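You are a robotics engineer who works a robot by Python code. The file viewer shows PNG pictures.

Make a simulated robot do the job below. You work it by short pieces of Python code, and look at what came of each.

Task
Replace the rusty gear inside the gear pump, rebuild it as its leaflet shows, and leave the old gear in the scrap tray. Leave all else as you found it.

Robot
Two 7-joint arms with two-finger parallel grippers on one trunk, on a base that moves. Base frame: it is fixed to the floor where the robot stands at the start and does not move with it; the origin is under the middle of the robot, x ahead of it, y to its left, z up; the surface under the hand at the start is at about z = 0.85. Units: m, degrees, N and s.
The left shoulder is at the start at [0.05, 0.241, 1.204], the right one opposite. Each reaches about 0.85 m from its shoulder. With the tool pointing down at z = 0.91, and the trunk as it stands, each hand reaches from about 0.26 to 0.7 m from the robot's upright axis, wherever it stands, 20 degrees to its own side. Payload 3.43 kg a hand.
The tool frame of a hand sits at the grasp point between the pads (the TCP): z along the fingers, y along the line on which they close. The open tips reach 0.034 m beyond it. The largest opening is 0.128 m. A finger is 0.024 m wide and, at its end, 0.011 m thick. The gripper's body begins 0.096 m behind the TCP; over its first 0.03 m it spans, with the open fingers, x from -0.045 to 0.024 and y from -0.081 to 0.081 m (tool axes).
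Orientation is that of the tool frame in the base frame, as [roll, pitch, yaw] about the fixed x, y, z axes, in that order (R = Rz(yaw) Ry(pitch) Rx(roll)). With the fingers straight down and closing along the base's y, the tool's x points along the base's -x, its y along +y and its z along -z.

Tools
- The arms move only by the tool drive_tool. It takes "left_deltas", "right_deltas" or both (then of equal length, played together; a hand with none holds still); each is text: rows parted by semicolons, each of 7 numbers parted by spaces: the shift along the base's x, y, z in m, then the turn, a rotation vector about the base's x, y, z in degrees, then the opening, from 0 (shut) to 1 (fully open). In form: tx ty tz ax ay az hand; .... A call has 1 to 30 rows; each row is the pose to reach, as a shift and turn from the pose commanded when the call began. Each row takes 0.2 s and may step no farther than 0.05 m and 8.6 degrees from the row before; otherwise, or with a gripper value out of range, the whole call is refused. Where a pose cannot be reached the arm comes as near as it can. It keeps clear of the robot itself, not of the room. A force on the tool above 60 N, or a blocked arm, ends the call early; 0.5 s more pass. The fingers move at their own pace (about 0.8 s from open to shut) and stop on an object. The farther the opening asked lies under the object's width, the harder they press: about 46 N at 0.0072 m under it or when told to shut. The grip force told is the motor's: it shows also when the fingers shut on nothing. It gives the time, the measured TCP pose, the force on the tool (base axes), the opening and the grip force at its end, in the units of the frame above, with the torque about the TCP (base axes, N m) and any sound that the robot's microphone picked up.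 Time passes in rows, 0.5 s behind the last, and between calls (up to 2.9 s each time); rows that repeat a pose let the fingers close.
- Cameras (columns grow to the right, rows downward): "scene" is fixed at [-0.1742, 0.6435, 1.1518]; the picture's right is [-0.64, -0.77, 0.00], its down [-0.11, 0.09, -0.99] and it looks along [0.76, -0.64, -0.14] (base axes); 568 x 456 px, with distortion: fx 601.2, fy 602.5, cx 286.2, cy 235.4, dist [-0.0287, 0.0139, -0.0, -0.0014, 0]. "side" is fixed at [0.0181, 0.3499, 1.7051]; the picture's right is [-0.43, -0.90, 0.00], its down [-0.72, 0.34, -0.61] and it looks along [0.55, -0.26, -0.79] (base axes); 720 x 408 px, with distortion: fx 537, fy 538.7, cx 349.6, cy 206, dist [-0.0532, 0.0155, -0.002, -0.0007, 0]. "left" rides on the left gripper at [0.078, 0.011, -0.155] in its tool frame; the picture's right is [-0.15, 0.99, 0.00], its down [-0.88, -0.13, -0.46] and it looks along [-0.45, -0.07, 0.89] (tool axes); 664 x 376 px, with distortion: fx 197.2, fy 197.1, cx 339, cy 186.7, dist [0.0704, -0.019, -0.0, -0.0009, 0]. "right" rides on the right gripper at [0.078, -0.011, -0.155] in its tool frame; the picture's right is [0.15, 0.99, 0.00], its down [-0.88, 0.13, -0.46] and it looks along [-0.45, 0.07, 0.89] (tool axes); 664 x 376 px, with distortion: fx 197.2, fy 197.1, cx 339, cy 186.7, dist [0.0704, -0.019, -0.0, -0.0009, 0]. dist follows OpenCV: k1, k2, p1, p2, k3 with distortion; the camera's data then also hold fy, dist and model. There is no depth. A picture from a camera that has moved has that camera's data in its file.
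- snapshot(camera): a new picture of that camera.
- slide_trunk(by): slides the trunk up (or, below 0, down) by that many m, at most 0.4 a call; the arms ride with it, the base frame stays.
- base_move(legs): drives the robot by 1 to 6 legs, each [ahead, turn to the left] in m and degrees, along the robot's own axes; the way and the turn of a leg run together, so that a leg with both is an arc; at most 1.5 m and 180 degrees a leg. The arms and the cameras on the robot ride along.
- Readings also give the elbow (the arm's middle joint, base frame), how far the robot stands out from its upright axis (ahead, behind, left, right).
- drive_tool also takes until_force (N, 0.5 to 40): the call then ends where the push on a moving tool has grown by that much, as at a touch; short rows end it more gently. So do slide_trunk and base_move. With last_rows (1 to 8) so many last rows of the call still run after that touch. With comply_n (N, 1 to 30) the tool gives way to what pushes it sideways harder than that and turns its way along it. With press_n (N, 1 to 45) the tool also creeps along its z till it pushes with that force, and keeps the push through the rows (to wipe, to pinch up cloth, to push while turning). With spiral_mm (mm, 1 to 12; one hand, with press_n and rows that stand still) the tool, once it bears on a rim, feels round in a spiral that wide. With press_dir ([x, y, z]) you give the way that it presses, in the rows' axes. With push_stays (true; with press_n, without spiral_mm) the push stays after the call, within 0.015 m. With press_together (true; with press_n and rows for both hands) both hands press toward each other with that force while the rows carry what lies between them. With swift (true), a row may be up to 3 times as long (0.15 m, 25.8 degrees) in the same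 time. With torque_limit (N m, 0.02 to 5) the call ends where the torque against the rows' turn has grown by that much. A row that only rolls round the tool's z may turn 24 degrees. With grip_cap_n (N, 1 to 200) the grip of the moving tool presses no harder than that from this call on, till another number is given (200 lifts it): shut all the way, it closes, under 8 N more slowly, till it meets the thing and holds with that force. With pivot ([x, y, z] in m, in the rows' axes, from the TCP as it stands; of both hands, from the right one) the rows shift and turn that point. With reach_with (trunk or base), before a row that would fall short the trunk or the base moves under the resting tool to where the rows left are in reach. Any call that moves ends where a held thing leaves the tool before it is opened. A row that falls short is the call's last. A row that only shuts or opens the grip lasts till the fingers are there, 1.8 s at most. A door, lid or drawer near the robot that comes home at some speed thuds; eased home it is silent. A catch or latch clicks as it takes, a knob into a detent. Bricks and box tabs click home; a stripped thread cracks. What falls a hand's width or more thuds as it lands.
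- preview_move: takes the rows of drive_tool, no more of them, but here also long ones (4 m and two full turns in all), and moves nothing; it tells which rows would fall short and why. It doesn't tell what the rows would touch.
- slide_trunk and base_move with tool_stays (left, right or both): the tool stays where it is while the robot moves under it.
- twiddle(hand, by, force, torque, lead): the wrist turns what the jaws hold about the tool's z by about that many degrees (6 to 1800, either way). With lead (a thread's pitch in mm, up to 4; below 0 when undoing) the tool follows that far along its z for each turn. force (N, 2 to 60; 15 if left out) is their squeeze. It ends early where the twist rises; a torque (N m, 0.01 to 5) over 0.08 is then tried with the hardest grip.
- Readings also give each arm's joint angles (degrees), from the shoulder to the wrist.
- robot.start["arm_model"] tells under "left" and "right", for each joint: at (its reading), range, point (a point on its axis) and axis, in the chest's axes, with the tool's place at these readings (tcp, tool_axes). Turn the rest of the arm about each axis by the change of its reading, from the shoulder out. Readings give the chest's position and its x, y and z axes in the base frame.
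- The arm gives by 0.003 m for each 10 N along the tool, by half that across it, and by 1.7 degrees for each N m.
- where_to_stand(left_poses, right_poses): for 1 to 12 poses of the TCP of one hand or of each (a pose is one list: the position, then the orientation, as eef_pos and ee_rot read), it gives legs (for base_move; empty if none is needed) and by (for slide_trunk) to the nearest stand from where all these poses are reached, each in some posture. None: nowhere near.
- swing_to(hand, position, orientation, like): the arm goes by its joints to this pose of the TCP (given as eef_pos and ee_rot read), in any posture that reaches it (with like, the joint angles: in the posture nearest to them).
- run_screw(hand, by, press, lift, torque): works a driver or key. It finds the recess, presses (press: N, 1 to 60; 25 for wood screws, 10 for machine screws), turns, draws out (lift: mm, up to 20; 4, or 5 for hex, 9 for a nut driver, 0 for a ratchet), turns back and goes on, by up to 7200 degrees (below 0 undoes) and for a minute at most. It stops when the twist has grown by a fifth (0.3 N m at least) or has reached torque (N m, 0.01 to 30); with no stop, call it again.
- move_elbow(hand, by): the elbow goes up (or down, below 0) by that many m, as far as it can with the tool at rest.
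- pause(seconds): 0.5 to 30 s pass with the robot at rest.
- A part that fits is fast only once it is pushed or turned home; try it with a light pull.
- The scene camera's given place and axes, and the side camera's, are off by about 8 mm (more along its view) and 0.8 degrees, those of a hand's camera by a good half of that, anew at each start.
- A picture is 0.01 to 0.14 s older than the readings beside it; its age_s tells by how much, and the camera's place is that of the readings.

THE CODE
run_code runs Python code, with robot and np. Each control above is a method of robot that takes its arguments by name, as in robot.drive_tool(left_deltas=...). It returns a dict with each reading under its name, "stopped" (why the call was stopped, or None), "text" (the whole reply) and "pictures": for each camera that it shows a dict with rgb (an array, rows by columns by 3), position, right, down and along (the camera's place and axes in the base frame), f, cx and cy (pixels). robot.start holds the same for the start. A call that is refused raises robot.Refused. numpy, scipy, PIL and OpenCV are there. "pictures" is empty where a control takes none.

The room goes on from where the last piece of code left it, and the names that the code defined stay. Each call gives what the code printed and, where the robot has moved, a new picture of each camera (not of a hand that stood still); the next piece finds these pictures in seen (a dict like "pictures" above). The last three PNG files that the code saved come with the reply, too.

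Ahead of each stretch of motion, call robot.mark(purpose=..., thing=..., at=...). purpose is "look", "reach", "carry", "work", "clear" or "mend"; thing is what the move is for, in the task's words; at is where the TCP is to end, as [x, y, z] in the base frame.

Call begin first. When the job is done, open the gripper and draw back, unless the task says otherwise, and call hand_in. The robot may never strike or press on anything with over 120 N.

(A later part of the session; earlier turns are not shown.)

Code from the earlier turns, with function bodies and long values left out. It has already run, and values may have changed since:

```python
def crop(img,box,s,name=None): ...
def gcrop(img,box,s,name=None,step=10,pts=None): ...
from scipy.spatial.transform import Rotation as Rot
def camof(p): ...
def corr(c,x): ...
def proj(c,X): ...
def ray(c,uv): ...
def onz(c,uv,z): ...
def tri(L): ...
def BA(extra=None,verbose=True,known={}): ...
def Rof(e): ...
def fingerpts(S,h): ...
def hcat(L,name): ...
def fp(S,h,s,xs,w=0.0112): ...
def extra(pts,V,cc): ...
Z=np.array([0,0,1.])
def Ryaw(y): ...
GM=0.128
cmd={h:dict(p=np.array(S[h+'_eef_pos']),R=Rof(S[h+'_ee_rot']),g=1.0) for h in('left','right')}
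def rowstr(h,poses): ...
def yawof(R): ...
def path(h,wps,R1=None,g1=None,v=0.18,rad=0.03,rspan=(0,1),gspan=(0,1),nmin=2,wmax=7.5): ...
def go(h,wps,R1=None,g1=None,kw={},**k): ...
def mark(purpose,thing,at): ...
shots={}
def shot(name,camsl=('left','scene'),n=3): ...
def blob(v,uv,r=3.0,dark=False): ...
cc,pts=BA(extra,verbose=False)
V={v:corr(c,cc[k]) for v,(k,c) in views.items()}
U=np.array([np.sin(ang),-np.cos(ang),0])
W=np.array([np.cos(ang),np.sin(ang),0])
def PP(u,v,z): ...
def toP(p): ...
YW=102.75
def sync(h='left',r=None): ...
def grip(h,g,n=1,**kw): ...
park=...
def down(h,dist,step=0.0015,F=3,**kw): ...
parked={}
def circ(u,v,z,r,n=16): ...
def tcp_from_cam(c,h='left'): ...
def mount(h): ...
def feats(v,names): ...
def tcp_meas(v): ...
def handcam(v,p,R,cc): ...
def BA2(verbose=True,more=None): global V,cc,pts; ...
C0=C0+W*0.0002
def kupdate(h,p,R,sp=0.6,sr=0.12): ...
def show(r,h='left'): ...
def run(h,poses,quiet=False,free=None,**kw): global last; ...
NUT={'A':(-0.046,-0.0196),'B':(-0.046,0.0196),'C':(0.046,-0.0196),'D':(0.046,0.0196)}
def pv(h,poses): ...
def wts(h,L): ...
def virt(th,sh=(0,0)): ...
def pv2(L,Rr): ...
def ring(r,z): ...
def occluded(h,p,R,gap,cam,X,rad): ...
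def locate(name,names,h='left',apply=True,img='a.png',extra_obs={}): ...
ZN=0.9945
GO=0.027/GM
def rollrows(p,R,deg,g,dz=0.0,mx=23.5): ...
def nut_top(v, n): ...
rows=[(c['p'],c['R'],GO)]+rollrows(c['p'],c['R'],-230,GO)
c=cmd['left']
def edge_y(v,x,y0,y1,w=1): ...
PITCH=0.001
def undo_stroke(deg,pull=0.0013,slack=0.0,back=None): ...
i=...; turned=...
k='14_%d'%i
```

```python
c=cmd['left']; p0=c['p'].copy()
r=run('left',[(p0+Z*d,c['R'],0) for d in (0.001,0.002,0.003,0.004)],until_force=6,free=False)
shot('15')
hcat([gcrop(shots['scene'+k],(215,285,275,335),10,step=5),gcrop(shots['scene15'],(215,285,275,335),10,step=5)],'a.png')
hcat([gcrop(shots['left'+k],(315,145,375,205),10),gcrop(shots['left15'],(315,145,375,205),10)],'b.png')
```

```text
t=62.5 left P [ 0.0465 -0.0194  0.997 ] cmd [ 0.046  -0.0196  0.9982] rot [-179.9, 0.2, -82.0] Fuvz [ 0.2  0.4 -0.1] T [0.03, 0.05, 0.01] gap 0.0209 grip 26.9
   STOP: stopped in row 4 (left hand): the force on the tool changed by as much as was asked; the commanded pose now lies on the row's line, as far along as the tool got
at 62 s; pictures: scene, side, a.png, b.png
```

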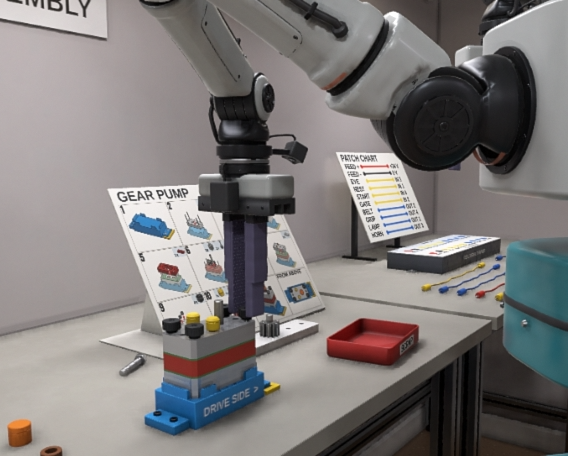

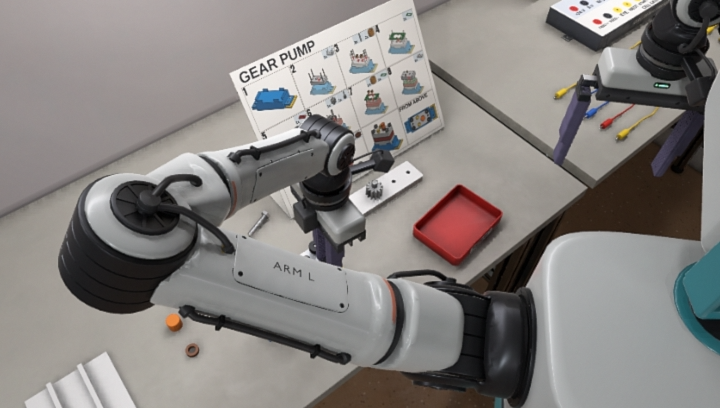

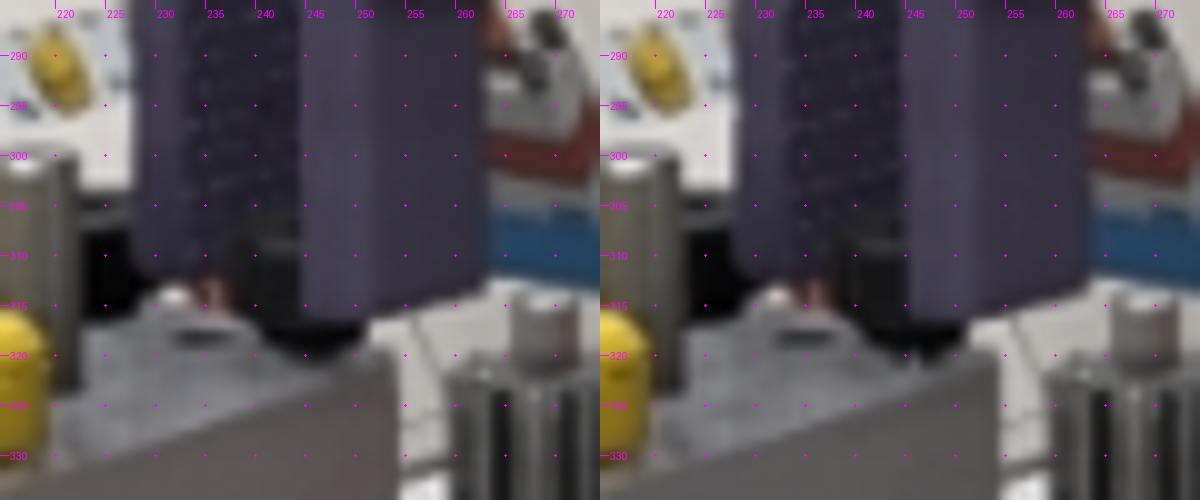

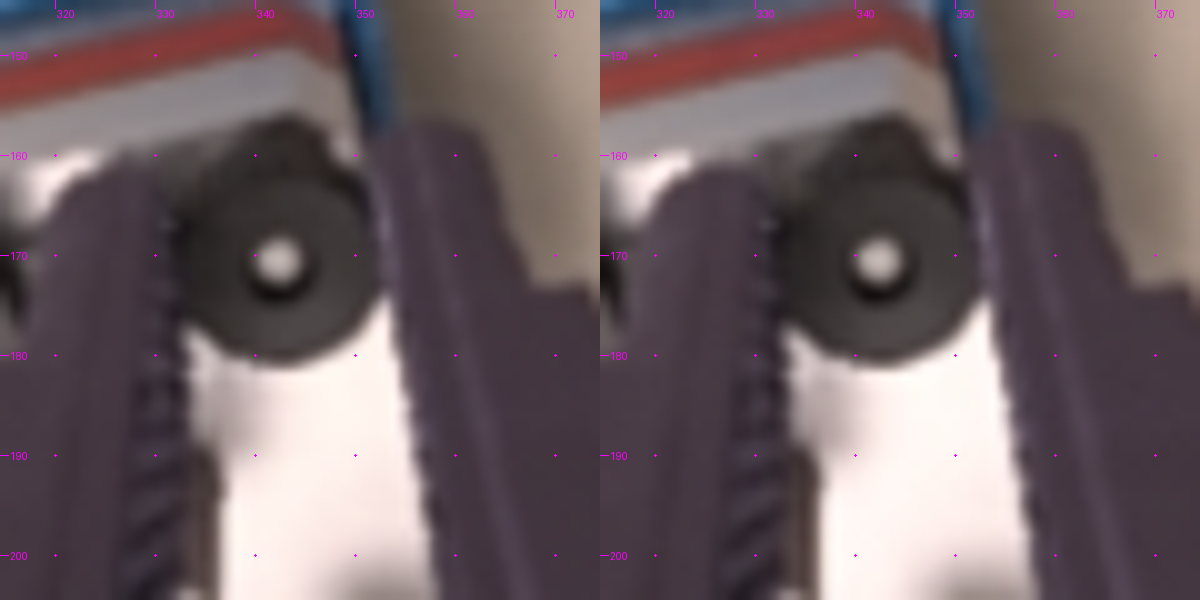

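```python
cmd['left']['p'][2]=0.9971; cmd['left']['R']=Ryaw(277.75)
PULL=0.002
def undo_stroke(deg,slack=0.0,back=None,pull=PULL,quiet=False):
    c=cmd['left']; back=deg if back is None else back
    p=c['p']-Z*slack; rows=[]; R=c['R']
    if back:
        rows=[(c['p'],c['R'],GO)]+rollrows(c['p'],c['R'],-back,GO,dz=-slack,mx=23.9); R=rows[-1][1]
    rows+=[(p,R,0.0)]+rollrows(p,R,deg,0.0,dz=PITCH*deg/360,mx=23.9)
    if pull:
        e=rows[-1]; rows+=[(e[0]+Z*pull,e[1],0.0)]
    return run('left',rows,free=False,quiet=quiet)
def Fz(r): return r.get('left_mean force',r['left_wrist_force'])[2]
sl=0
for i in range(4):
    r=undo_stroke(310,slack=sl); turned+=310; sl=PULL
    print(turned)
    if r['stopped'] or Fz(r)>-2: break
shot('16')
hcat([gcrop(shots['scene15'],(215,285,275,335),10,step=5),gcrop(shots['scene16'],(215,285,275,335),10,step=5)],'a.png')
hcat([gcrop(shots['left15'],(315,145,375,205),10),gcrop(shots['left16'],(315,145,375,205),10)],'b.png')
```

```text
t=69.8 left P [ 0.0464 -0.0204  0.9988] cmd [ 0.046  -0.0196  1.    ] rot [-179.8, 0.1, -82.1] Fuvz [ 0.6  0.3 -6.9] T [0.0, -0.03, -0.03] gap 0.021 grip 27.2
1210
t=77.7 left P [ 0.0459 -0.0186  1.0017] cmd [ 0.046  -0.0196  1.0008] rot [-179.8, 0.1, -82.2] Fuvz [-0.4  0.4 -0.3] T [0.0, 0.0, 0.01] gap 0.021 grip 26.8
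1520
at 78 s; pictures: scene, left, side, a.png, b.png
```

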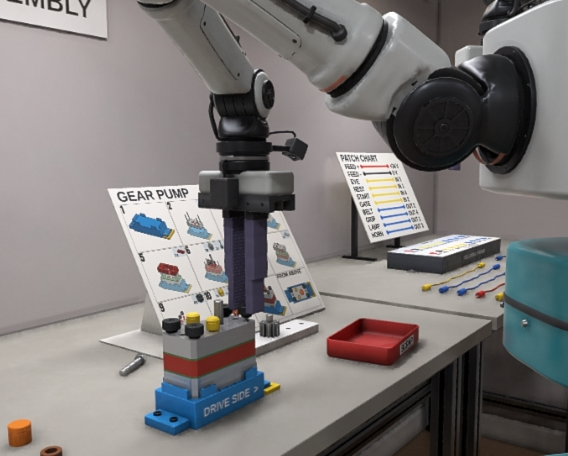

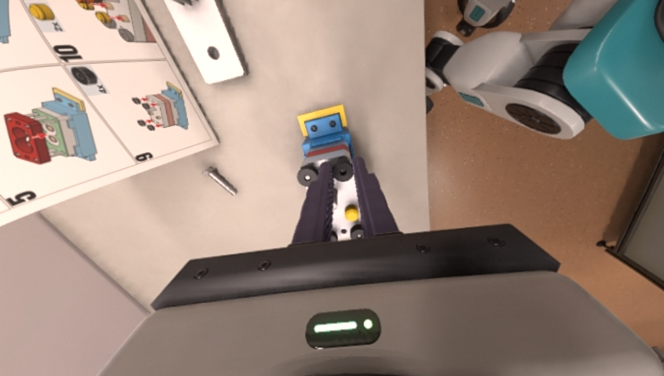

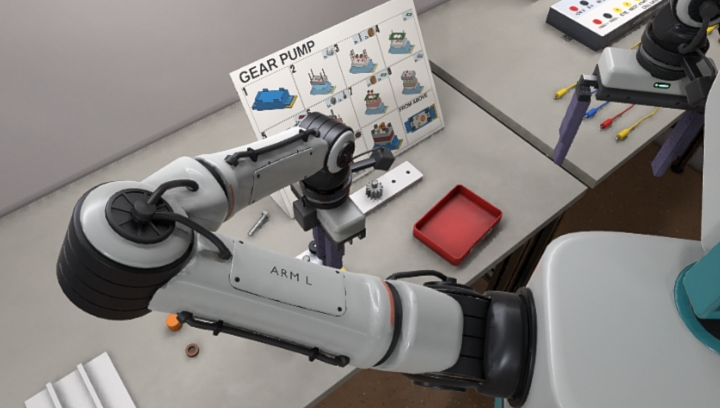

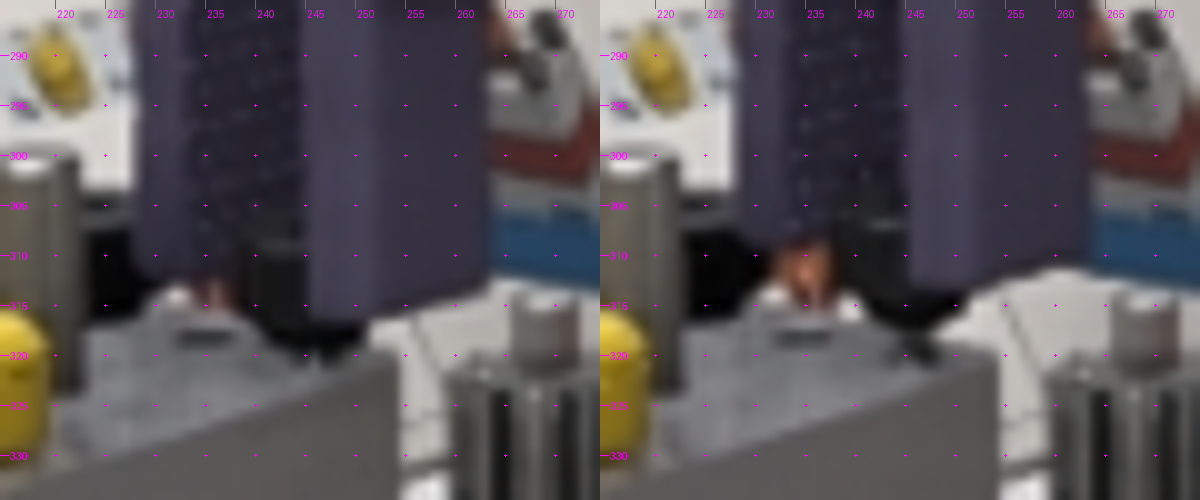

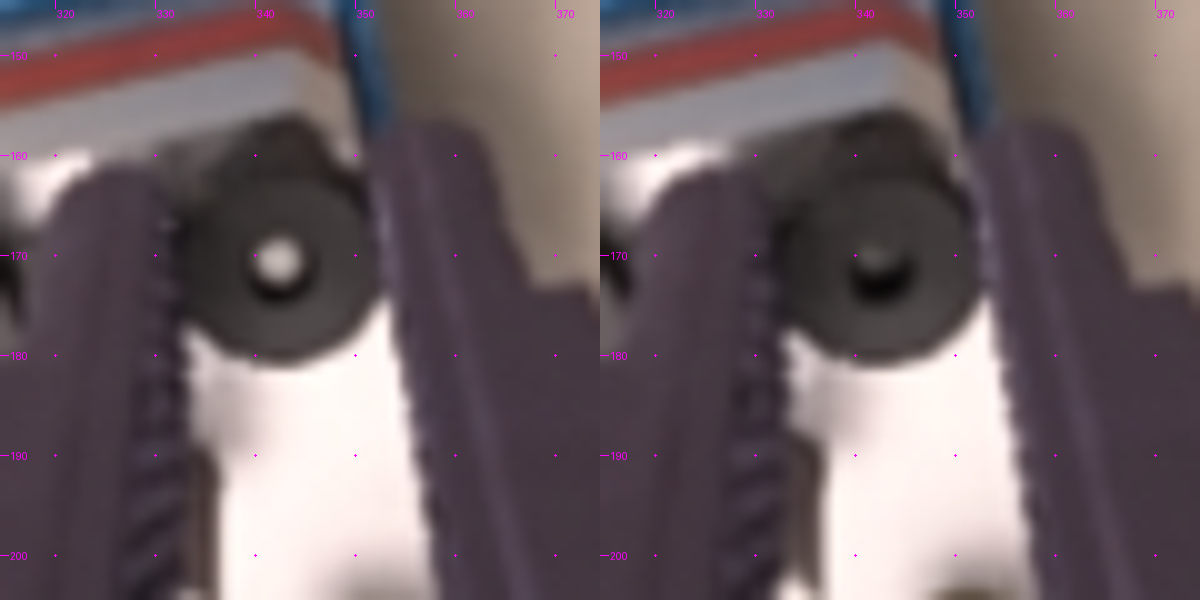

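```python
def park_nut(n,yaw=YW):
    c=cmd['left']; p0=c['p'].copy(); u,v=park[n]
    mark('carry','thumb nut to the bench',PP(u,v,0.891))
    r=run('left',[(p0+Z*d,c['R'],0) for d in (0.003,0.007,0.012,0.018)],until_force=8,free=False)
    if r['stopped']: return False
    y0=yawof(cmd['left']['R']); dy=yaw-y0
    rows=path('left',[cmd['left']['p']+Z*0.025,PP(-0.09,(v+NUT[n][1])/2,1.045),PP(u,v,0.98),PP(u,v,0.897)],Ryaw(yaw),rad=[0.02,0.04,0.04],v=0.2,rspan=(0.02,0.93),wmax=8.3)
    r=run('left',rows)
    r=down('left',0.012)
    parked[n]=(cmd['left']['p'].copy(),cmd['left']['R'].copy())
    return True
print(park)
park.update({'C':(-0.14,0.10),'D':(-0.14,0.04),'B':(-0.14,-0.02),'A':(-0.20,-0.02)})
ok=park_nut('C')
shot('17')
gcrop(shots['left17'],(300,130,390,210),8,'a.png')
gcrop(shots['scene17'],(150,285,280,350),9,'b.png')
```

```text
{'cap': (-0.2, 0.1), 'seal': (-0.2, 0.04), 'A': (-0.2, -0.02), 'B': (-0.14, 0.1), 'C': (-0.14, 0.04), 'D': (-0.14, -0.02), 'bush': (-0.14, -0.08)}
t=78.9 left P [ 0.0456 -0.0198  1.0186] cmd [ 0.046  -0.0196  1.0188] rot [-179.9, 0.2, -82.3] Fuvz [-0.2  0.7 -0.5] T [0.0, -0.03, -0.01] gap 0.021 grip 27.0
t=85.7 left P [-0.1398  0.1005  0.8976] cmd [-0.14   0.1    0.897] rot [-180.0, -0.1, 102.9] Fuvz [-0.5 -1.   0.2] T [0.02, -0.02, 0.04] gap 0.021 grip 26.2
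t=87.3 left P [-0.1391  0.1002  0.8917] cmd [-0.14    0.1     0.8917] rot [-180.0, -0.1, 102.9] Fuvz [0.3 0.1 0.7] T [0.02, -0.01, -0.01] gap 0.021 grip 26.8
   STOP: stopped in row 6 (left hand): the force on the tool changed by as much as was asked; the commanded pose now lies on the row's line, as far along as the tool got
at 87 s; pictures: scene, left, side, a.png, b.png
```

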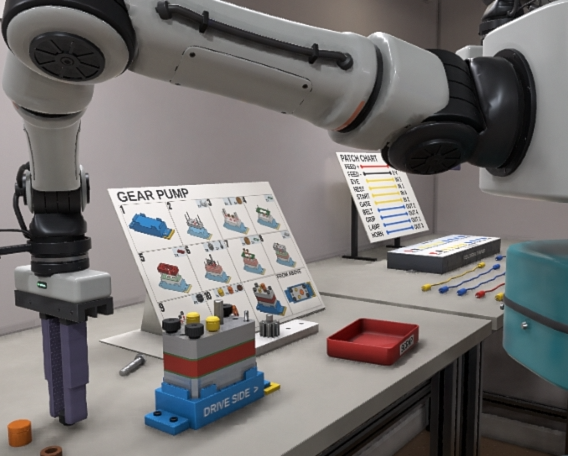

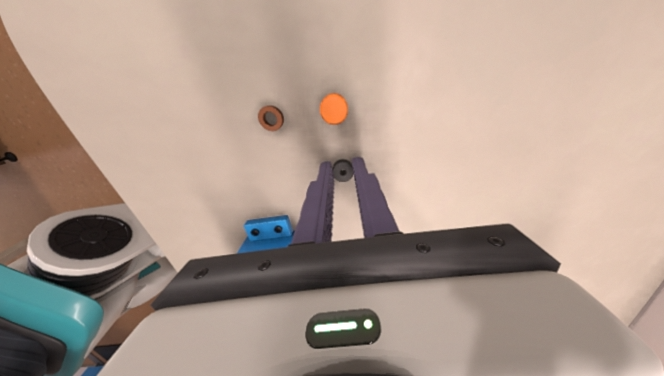

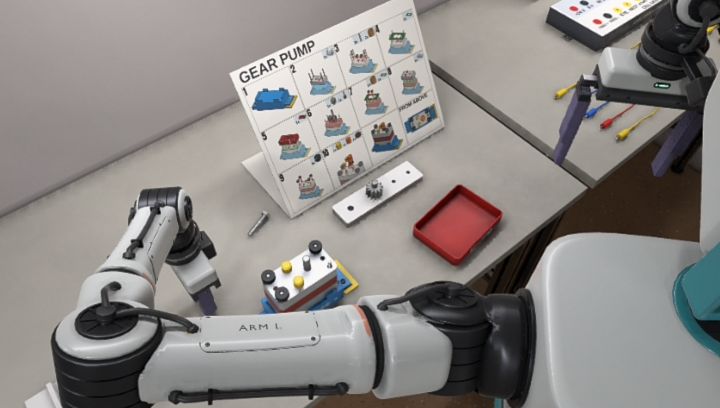

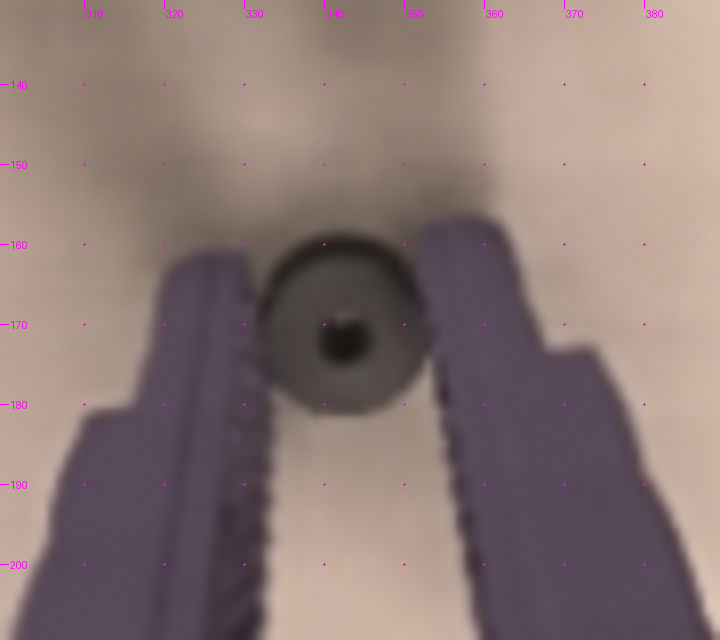

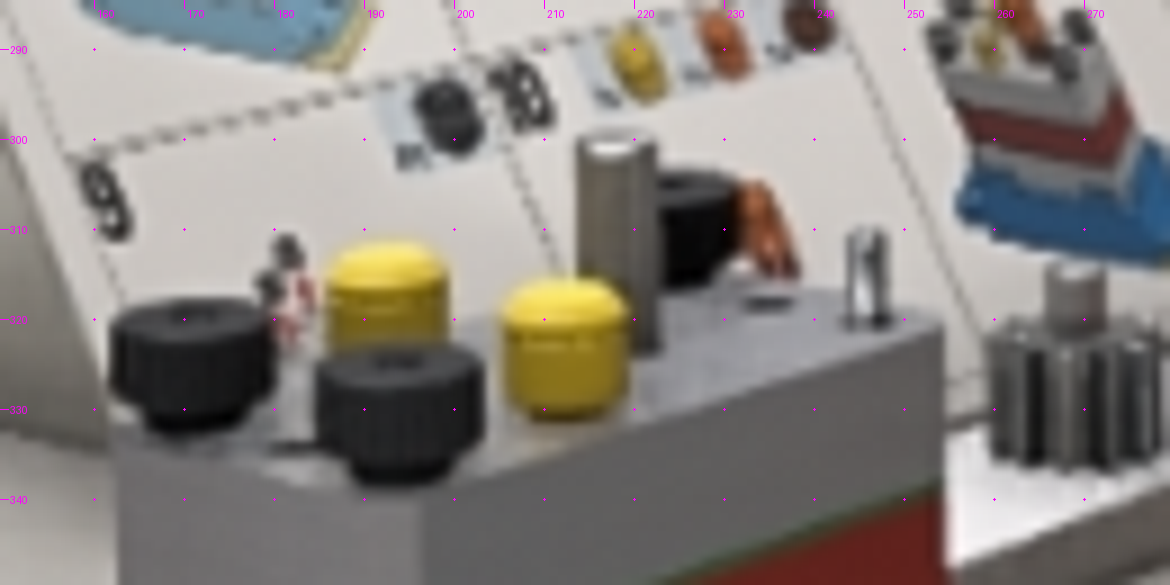

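```python
def path(h,wps,R1=None,g1=None,v=0.2,rad=0.03,rspan=(0,1),gspan=(0,1),nmin=2,wmax=8.3,dyaw=None):
    c=cmd[h]; Pn=[c['p']]+[np.array(w,float) for w in wps]
    dense=[Pn[0]]
    for i in range(1,len(Pn)-1):
        a,b,d=Pn[i-1],Pn[i],Pn[i+1]; la=np.linalg.norm(b-a); ld=np.linalg.norm(d-b)
        ri=rad[i-1] if isinstance(rad,(list,tuple)) else rad
        r1=min(ri,la*(0.5 if i>1 else 0.95)); r2=min(ri,ld*(0.5 if i<len(Pn)-2 else 0.95))
        p0=b+(a-b)/max(la,1e-9)*r1; p2=b+(d-b)/max(ld,1e-9)*r2
        for t in np.linspace(0,1,12): dense.append((1-t)**2*p0+2*t*(1-t)*b+t*t*p2)
    dense.append(Pn[-1]); dense=np.array(dense)
    s=np.r_[0,np.cumsum(np.linalg.norm(np.diff(dense,axis=0),axis=1)+1e-9)]; L=s[-1]
    R0=c['R']; R1=R0 if R1 is None else R1; g0=c['g']; g1=g0 if g1 is None else g1
    rv=Rot.from_matrix(R1@R0.T).as_rotvec()
    def ease(t,a):
        k=1/(1-a); return np.where(t<a,k*t*t/(2*a),np.where(t>1-a,1-k*(1-t)**2/(2*a),k*(t-a/2)))
    n=max(nmin,int(np.ceil(L/(v*0.2)*1.33)))
    while True:
        t=np.arange(1,n+1)/n; f=ease(t,0.25)
        fr=ease(np.clip((t-rspan[0])/(rspan[1]-rspan[0]),0,1),0.08); fg=np.clip((f-gspan[0])/(gspan[1]-gspan[0]),0,1)
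        if np.max(np.diff(np.r_[0,fr]))*np.degrees(np.linalg.norm(rv))<=wmax: break
        n+=1
    return [(np.array([np.interp(fi*L,s,dense[:,k]) for k in range(3)]),Rot.from_rotvec(rv*a).as_matrix()@R0,g0+(g1-g0)*b) for fi,a,b in zip(f,fr,fg)]
ALLF=['sA','sB','sC','sD','dw1','dw2','fLN','fLF']
def to_nut(n,yaw,name,open_=0.030,zn=None):
    c=cmd['left']; u,v=NUT[n]
    mark('clear','thumb nut on the bench',c['p']+Z*0.05)
    grip('left',0.030/GM,quiet=True,grip_cap_n=200)
    mark('reach','next thumb nut',PP(u,v,zn or ZN))
    c=cmd['left']; a=toP(c['p'])
    r=go('left',[PP(a[0],a[1],1.04),PP(u,v,1.05),PP(u,v,1.025)],Ryaw(yaw),open_/GM,rad=[0.09,0.025],rspan=(0.15,0.95))
    return locate(name,ALLF)
F=to_nut('D',YW-90,'18')
```

```text
t=91.5 left P [0.0451 0.0203 1.0245] cmd [0.0457 0.0198 1.0247] rot [-179.9, 0.0, 12.7] Fuvz [ 0.1 -0.5  1.1] T [0.01, 0.0, 0.02] gap 0.0298 grip 0.0
loc [0.0461 0.0197 1.0246] tip [0.0461 0.0196 0.9906] [179.96   0.22  12.91] vs read [-0.1 -0.8 -0.6] vs cmd [-0.  -0.4 -0. ] {'sA': 0.36, 'sB': 0.41, 'sD': 0.4, 'dw1': 1.04, 'fLN': 1.02, 'fLF': 0.44}
at 91 s; pictures: scene, left, side, a.png
```

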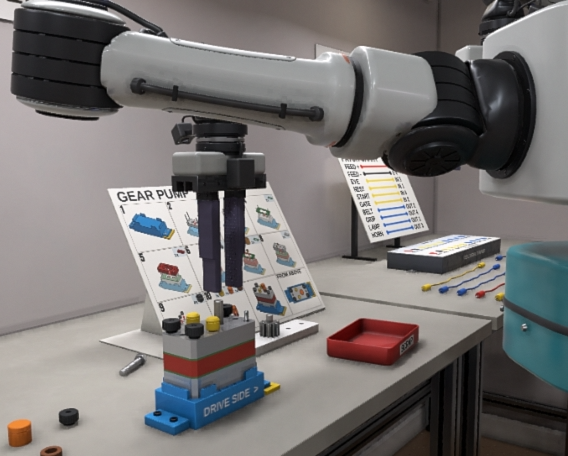

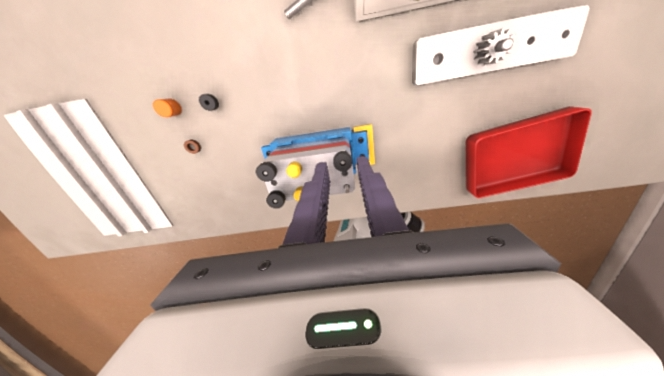

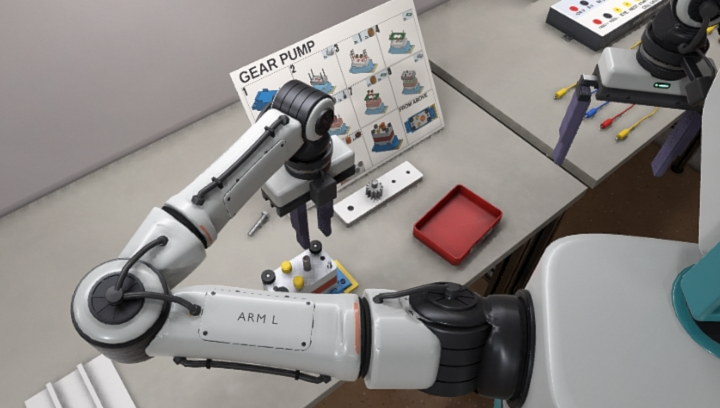

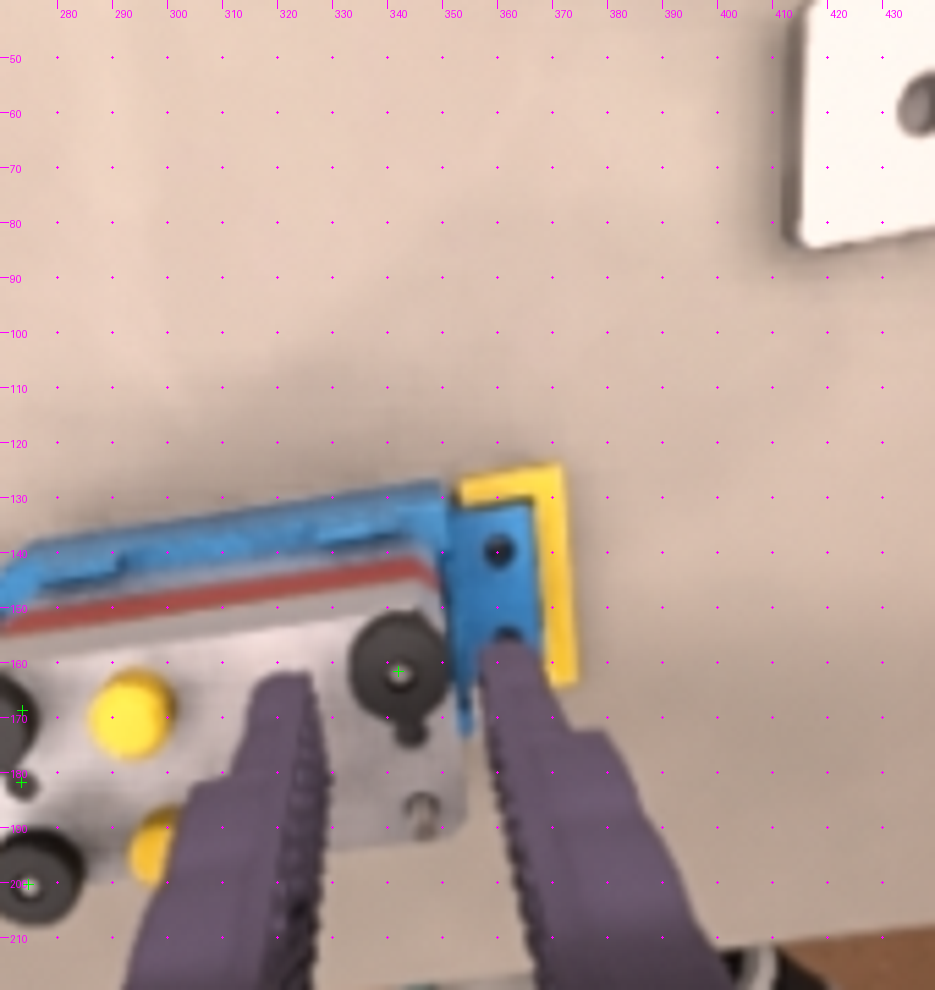

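```python
pts['fRN']=PP(0.0768,-0.0142,0.8627); pts['fRF']=PP(0.0768,0.0136,0.8627)
_occ0=occluded
def occluded(h,p,R,gap,cam,X,rad):
    if X[2]<0.9:
        t=np.linspace(0,1,200)[:,None]; Q=cam['pos']+(X-cam['pos'])*t; d=Q-C0; u=np.abs(d@U); w=np.abs(d@W)
        if np.any((u<0.062)&(w<0.036)&(Q[:,2]<0.97)) or np.any((u<0.069)&(w<0.038)&(Q[:,2]<0.888)): return True
    return _occ0(h,p,R,gap,cam,X,rad)
ALLF+=['fRN','fRF']
ZN=0.9950
r=go('left',[PP(*NUT['D'],ZN)],Ryaw(YW-90),v=0.08)
r=grip('left',0.0)
mark('work','undo the thumb nut',PP(*NUT['D'],ZN+0.006))
c=cmd['left']
r=run('left',rollrows(c['p'],c['R'],2,0.0,mx=1)+[rollrows(c['p'],c['R'],2,0.0,mx=1)[-1]],free=False)
c=cmd['left']
r=run('left',rollrows(c['p'],c['R'],13,0.0,mx=5)+rollrows(c['p'],Rot.from_euler('z',13,degrees=True).as_matrix()@c['R'],250,0.0,dz=0.00073,mx=23.9),free=False)
turned=265
for i in range(3):
    r=undo_stroke(310,pull=0); turned+=310
    if r['stopped']: break
print(turned)
r=undo_stroke(310); turned+=310
shot('19')
hcat([gcrop(shots['scene19'],(195,280,255,330),10,step=5),gcrop(shots['left19'],(315,145,375,205),10)],'a.png')
```

```text
t=92.5 left P [0.0458 0.0186 0.9968] cmd [0.046  0.0194 0.9953] rot [-180.0, 0.0, 12.8] Fuvz [-0.4  0.4 -0.5] T [0.0, -0.02, -0.04] gap 0.0298 grip 0.0
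t=93.0 left P [0.046  0.0185 0.9968] cmd [0.046  0.0194 0.9953] rot [180.0, 0.0, 12.4] Fuvz [ 0.3 -0.1  0. ] T [0.04, 0.03, -0.02] gap 0.0208 grip 45.8
t=93.7 left P [0.046  0.0185 0.9968] cmd [0.046  0.0194 0.9953] rot [180.0, 0.0, 14.2] Fuvz [ 0.6  0.9 -0.2] T [-0.02, 0.0, -0.07] gap 0.0208 grip 45.9
t=97.2 left P [0.0448 0.0191 0.9963] cmd [0.046  0.0194 0.996 ] rot [-179.9, 0.0, -82.2] Fuvz [-1.5 -1.6 -0.4] T [0.02, 0.02, -0.03] gap 0.0208 grip 45.5
t=104.2 left P [0.0461 0.0195 0.9968] cmd [0.046  0.0194 0.9969] rot [-180.0, -0.2, -82.5] Fuvz [-0.3  0.3 -0.5] T [-0.01, -0.03, 0.02] gap 0.0207 grip 45.8
t=111.4 left P [0.0473 0.0197 0.9965] cmd [0.046  0.0194 0.9977] rot [-179.9, -0.3, -82.4] Fuvz [-0.2 -0.3 -0.4] T [-0.02, -0.03, -0.06] gap 0.0202 grip 46.0
t=118.7 left P [0.0461 0.0193 0.9979] cmd [0.046  0.0194 0.9986] rot [-179.7, -0.2, -82.5] Fuvz [-0.1 -0.4  0. ] T [0.05, -0.02, -0.01] gap 0.0201 grip 46.1
1195
t=125.8 left P [0.0458 0.0192 1.0027] cmd [0.046  0.0194 1.0015] rot [179.9, -0.1, -82.5] Fuvz [-0.2  0.2 -0.3] T [0.04, -0.01, 0.0] gap 0.0195 grip 45.4
at 126 s; pictures: scene, left, side, a.png
```

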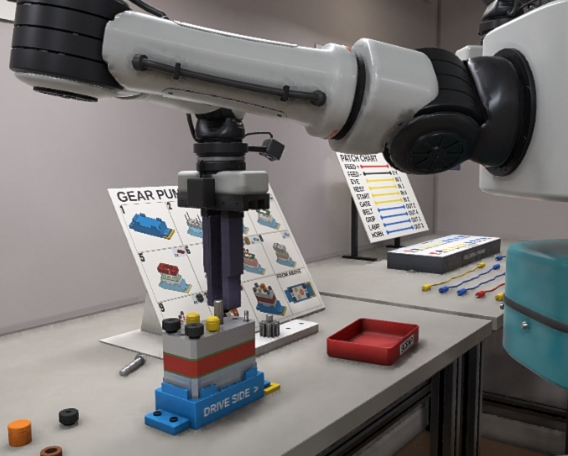

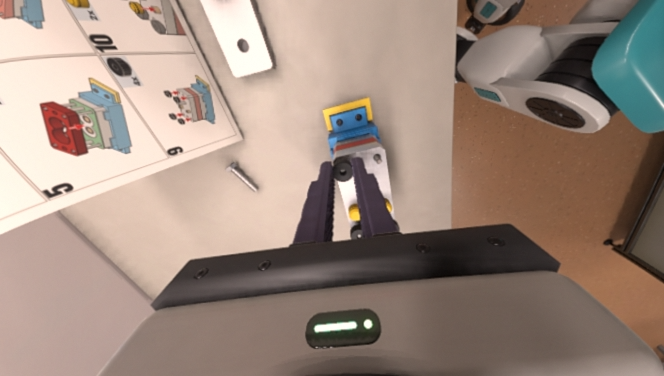

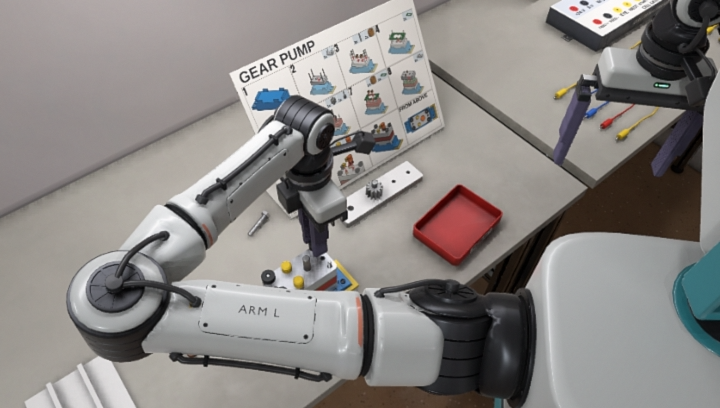

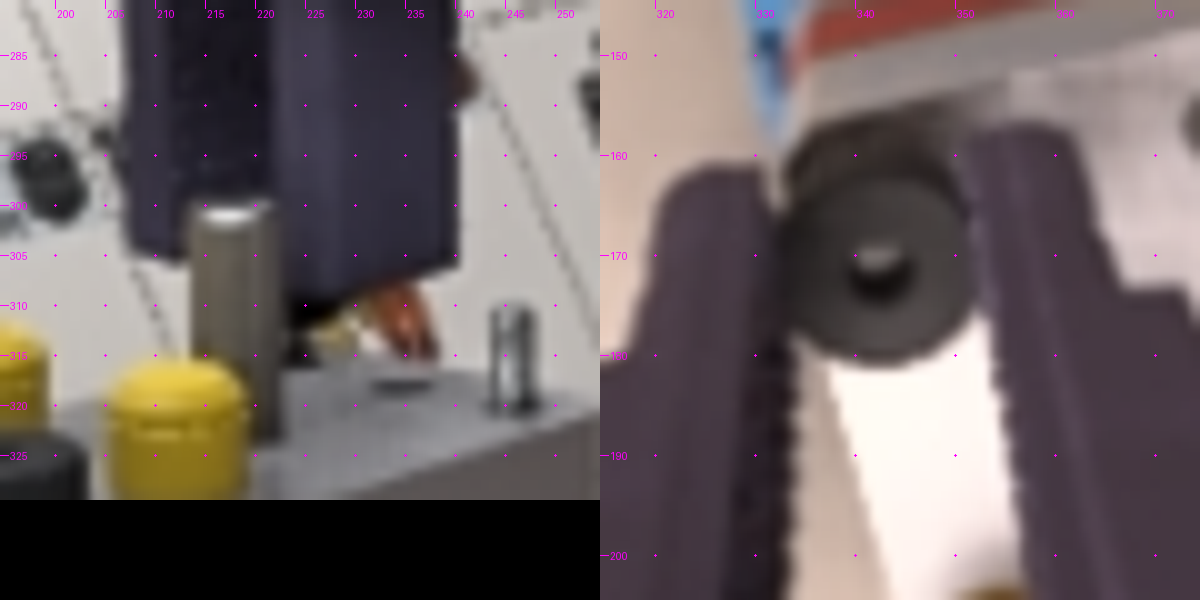

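```python
def park_nut(n,yaw=YW):
    c=cmd['left']; p0=c['p'].copy(); u,v=park[n]
    mark('carry','thumb nut to the bench',PP(u,v,0.891))
    r=run('left',[(p0+Z*d,c['R'],0) for d in (0.004,0.009,0.014)],until_force=8,free=False)
    if r['stopped']: return False
    a=NUT[n]
    rows=path('left',[PP(a[0],a[1],1.046),PP(-0.10,(v+a[1])/2,1.046),PP(u,v,0.98),PP(u,v,0.897)],Ryaw(yaw),rad=[0.02,0.04,0.04],v=0.2,rspan=(0.1,0.85))
    r=run('left',rows)
    r=down('left',0.012)
    parked[n]=(cmd['left']['p'].copy(),cmd['left']['R'].copy())
    return True
ok=park_nut('D',YW+90)
shot('20')
gcrop(shots['left20'],(300,130,390,210),8,'b.png')
if ok: F=to_nut('B',YW-52.5,'21',open_=0.028)
```

```text
t=126.9 left P [0.0451 0.0205 1.0159] cmd [0.046  0.0194 1.0155] rot [-180.0, -0.1, -82.5] Fuvz [ 0.6 -0.7  0.4] T [0.03, -0.01, 0.0] gap 0.0195 grip 45.7
t=130.2 left P [-0.1403  0.0404  0.8978] cmd [-0.1401  0.0401  0.8972] rot [-179.9, -0.2, -167.7] Fuvz [-0.4 -1.4 -0.4] T [0.0, 0.02, -0.01] gap 0.0195 grip 45.7
t=132.0 left P [-0.14    0.0404  0.8912] cmd [-0.1401  0.0401  0.8912] rot [-179.9, -0.2, -167.7] Fuvz [-0.1  0.7 -0.4] T [-0.01, 0.0, 0.02] gap 0.0195 grip 45.5
   STOP: stopped in row 6 (left hand): the force on the tool changed by as much as was asked; the commanded pose now lies on the row's line, as far along as the tool got
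t=137.6 left P [-0.0453  0.0185  1.0254] cmd [-0.0458  0.0192  1.0253] rot [-179.9, -0.1, 50.1] Fuvz [-0.2  0.6  0.4] T [-0.01, 0.01, -0.01] gap 0.0284 grip 0.1
loc [-0.0457  0.0201  1.0256] tip [-0.0458  0.0201  0.9916] [-179.86   -0.1    50.14] vs read [ 1.1 -0.3 -0.1] vs cmd [0.9 0.2 0.3] {'sB': 0.18, 'fLN': 0.2, 'fLF': 0.1}
at 138 s; pictures: scene, left, side, b.png, a.png
```

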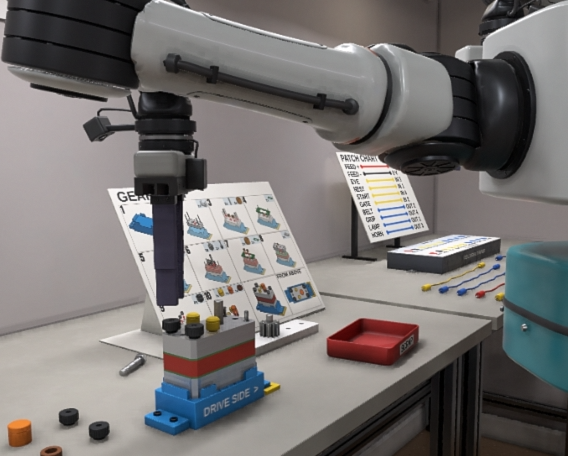

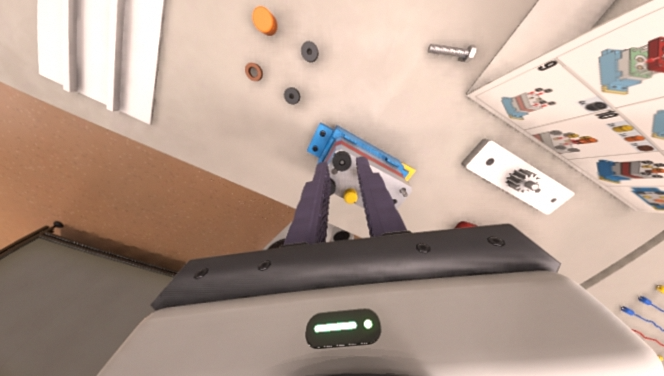

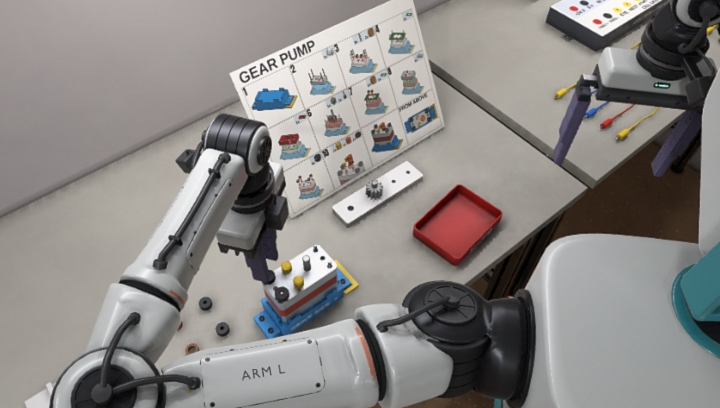

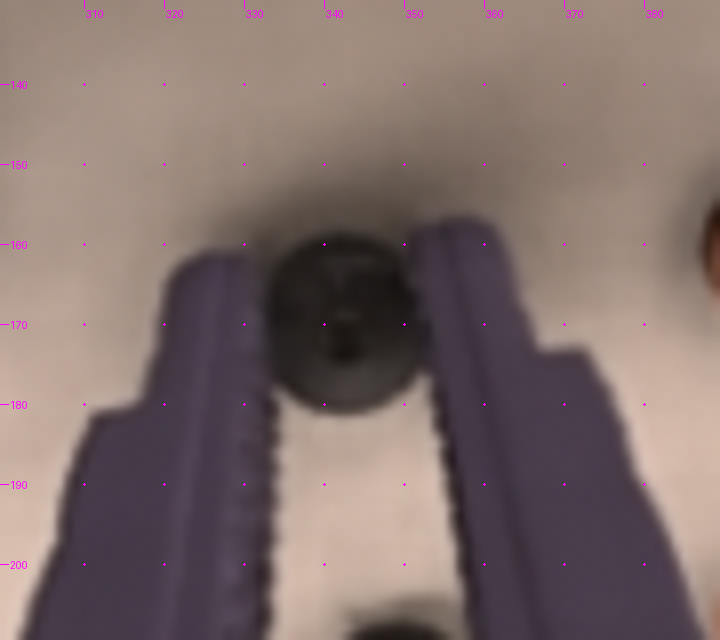

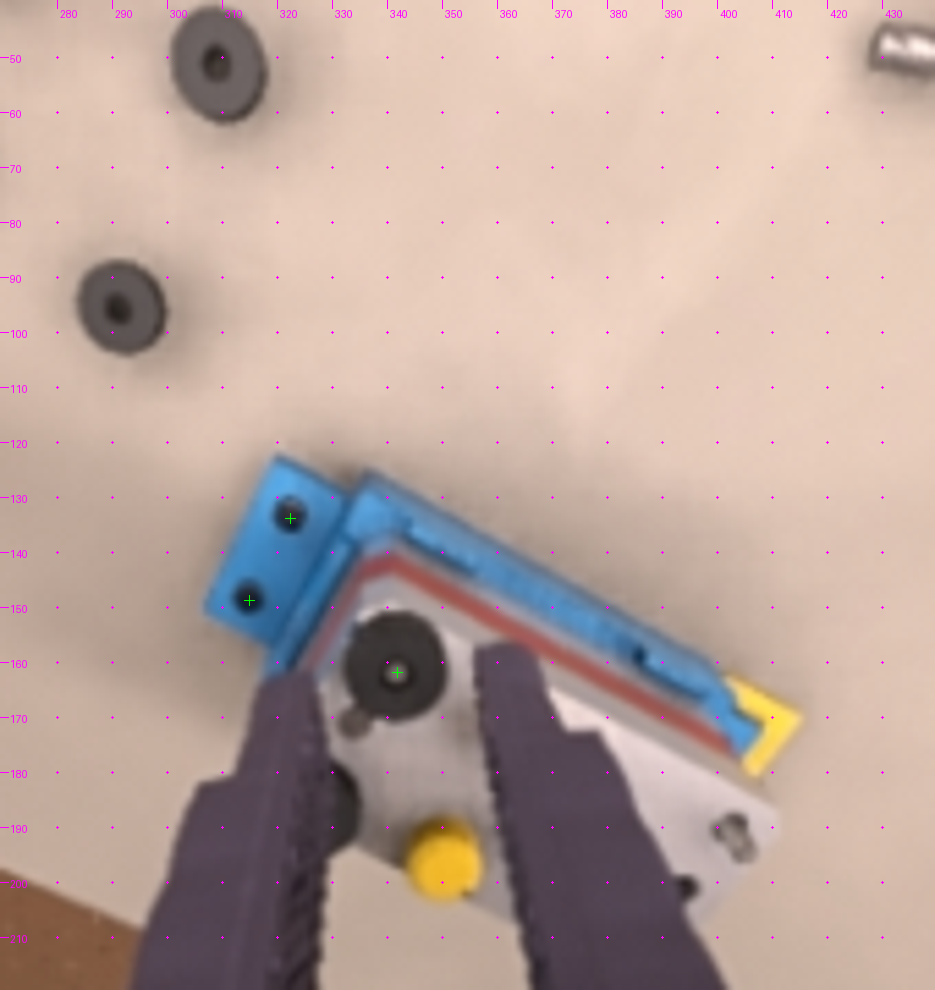

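```python
def descend_to(p,R,g=None,F=5,step=0.005,h='left'):
    c=cmd[h]; p0=c['p']; n=max(1,int(np.ceil(np.linalg.norm(p-p0)/step))); g=c['g'] if g is None else g
    rows=[]
    for i in range(n):
        f=(i+1)/n; fl=min(1,f*3); q=p0+(p-p0)*np.array([fl,fl,f]); rows.append((q,R,g))
    return run(h,rows,until_force=F)
def short_strokes(k,deg=95,first=False,sign=1,pull=0,slack=0,**kw):
    c=cmd['left']; p=c['p'].copy(); R=c['R']; rows=[]
    for j in range(k):
        if not(first and j==0):
            rows+=[(p,R,GO)]+rollrows(p,R,-sign*deg,GO,dz=-slack,mx=23.9); p,R,_=rows[-1]; slack=0
        rows+=[(p,R,0.0)]+rollrows(p,R,sign*deg,0.0,dz=sign*PITCH*deg/360,mx=23.9); p,R,_=rows[-1]
    if pull: rows+=[(p+Z*pull,R,0.0)]
    return run('left',rows,free=False,**kw)
r=descend_to(PP(*NUT['B'],ZN),Ryaw(YW-52.5))
if not r['stopped']:
    shot('22')
    mark('work','undo the thumb nut',PP(*NUT['B'],ZN+0.006))
    r=short_strokes(2,first=True,grip_cap_n=30)
    shot('23')
    hcat([gcrop(shots['left22'],(305,140,385,220),8),gcrop(shots['left23'],(305,140,385,220),8)],'a.png')
    hcat([gcrop(shots['scene22'],(145,290,225,350),8),gcrop(shots['scene23'],(145,290,225,350),8)],'b.png')
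```

```text
t=139.3 left P [-0.0467  0.0193  0.9946] cmd [-0.0461  0.0196  0.9949] rot [-179.8, -0.1, 50.2] Fuvz [0.4 0.7 0.4] T [-0.01, -0.03, 0.03] gap 0.0284 grip 0.1
t=144.8 left P [-0.045   0.0193  0.9958] cmd [-0.0461  0.0196  0.9955] rot [179.9, 0.0, 145.4] Fuvz [0.  0.5 1.8] T [-0.03, 0.04, 0.01] gap 0.0205 grip 26.2
at 145 s; pictures: scene, left, side, a.png, b.png
```

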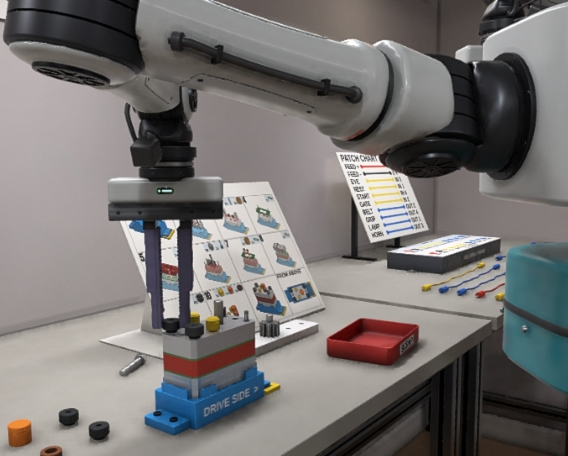

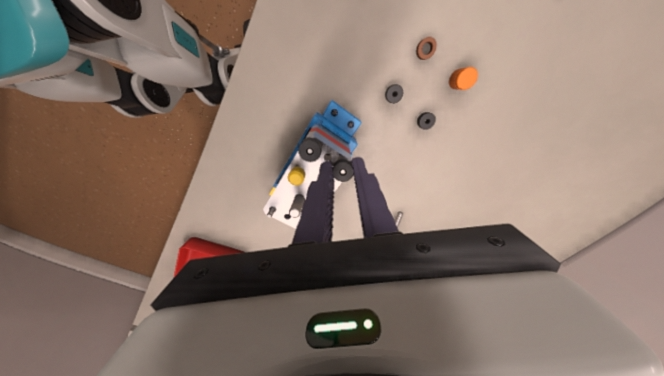

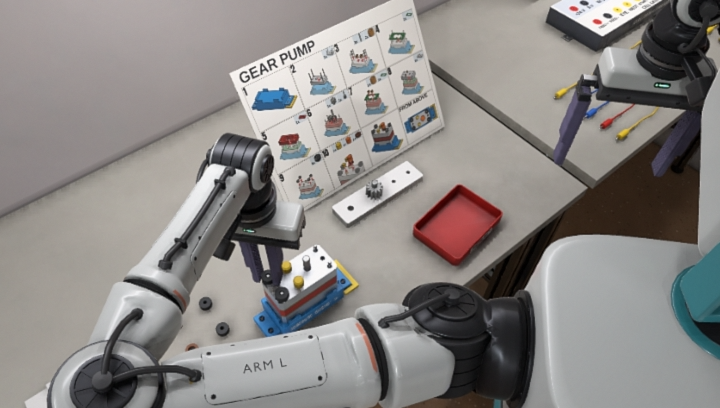

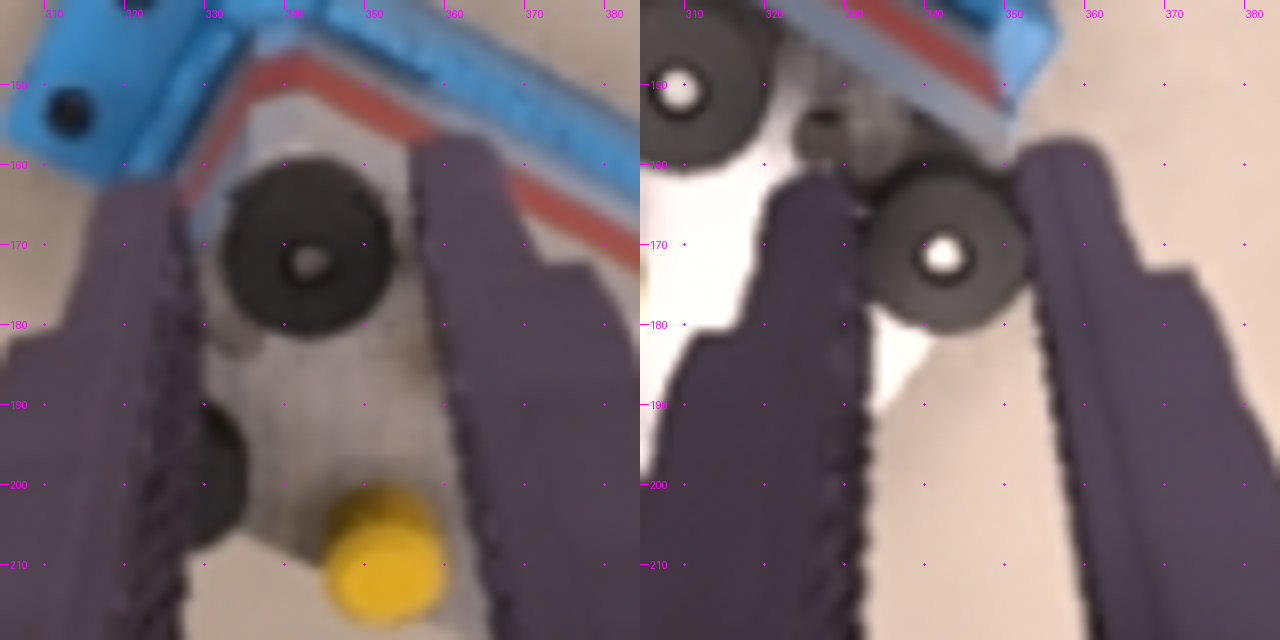

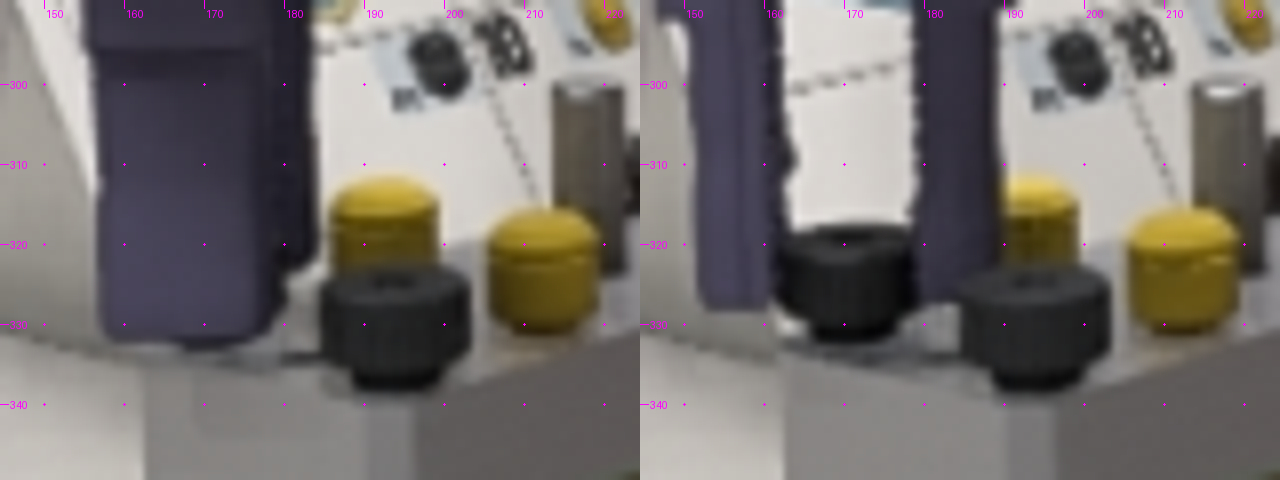

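```python
def finish_undo(turned):
    while turned<1235:
        k=min(3,int(np.ceil((1330-turned)/95))); r=short_strokes(k); turned+=95*k
        if r['stopped']: return False,turned
    r=short_strokes(2,pull=PULL); turned+=190; print(turned)
    for i in range(4):
        if r['stopped']: return False,turned
        if Fz(r)>-2: return True,turned
        r=short_strokes(1,pull=PULL,slack=PULL); turned+=95; print(turned)
    return False,turned
ok,turned=finish_undo(190)
print(ok,turned)
shot('24')
hcat([gcrop(shots['scene24'],(145,290,225,350),8),gcrop(shots['left24'],(305,140,385,220),8)],'a.png')
```

```text
t=155.2 left P [-0.0451  0.0194  0.9959] cmd [-0.0461  0.0196  0.9963] rot [-179.8, 0.2, 145.5] Fuvz [-0.2  0.9  0.3] T [0.02, -0.03, -0.03] gap 0.0199 grip 26.7
t=165.4 left P [-0.0465  0.0191  0.9971] cmd [-0.0461  0.0196  0.997 ] rot [179.9, 0.2, 145.5] Fuvz [0.6 0.3 0.6] T [0.04, 0.0, -0.05] gap 0.0208 grip 26.9
t=175.2 left P [-0.0463  0.0194  0.9975] cmd [-0.0461  0.0196  0.9978] rot [-179.9, 0.0, 145.2] Fuvz [-0.4  0.5  0.4] T [0.0, 0.0, -0.02] gap 0.0206 grip 26.5
t=186.3 left P [-0.0459  0.0192  0.9983] cmd [-0.0461  0.0196  0.9986] rot [-180.0, -0.1, 145.2] Fuvz [-1.   3.  -0.5] T [-0.02, 0.07, -0.01] gap 0.0196 grip 26.6
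t=193.3 left P [-0.0456  0.0189  0.9996] cmd [-0.0461  0.0196  1.0012] rot [-179.9, 0.1, 145.5] Fuvz [ 0.6 -0.4 -0.7] T [0.0, 0.01, -0.01] gap 0.0205 grip 26.6
1520
True 1520
at 193 s; pictures: scene, left, side, a.png
```

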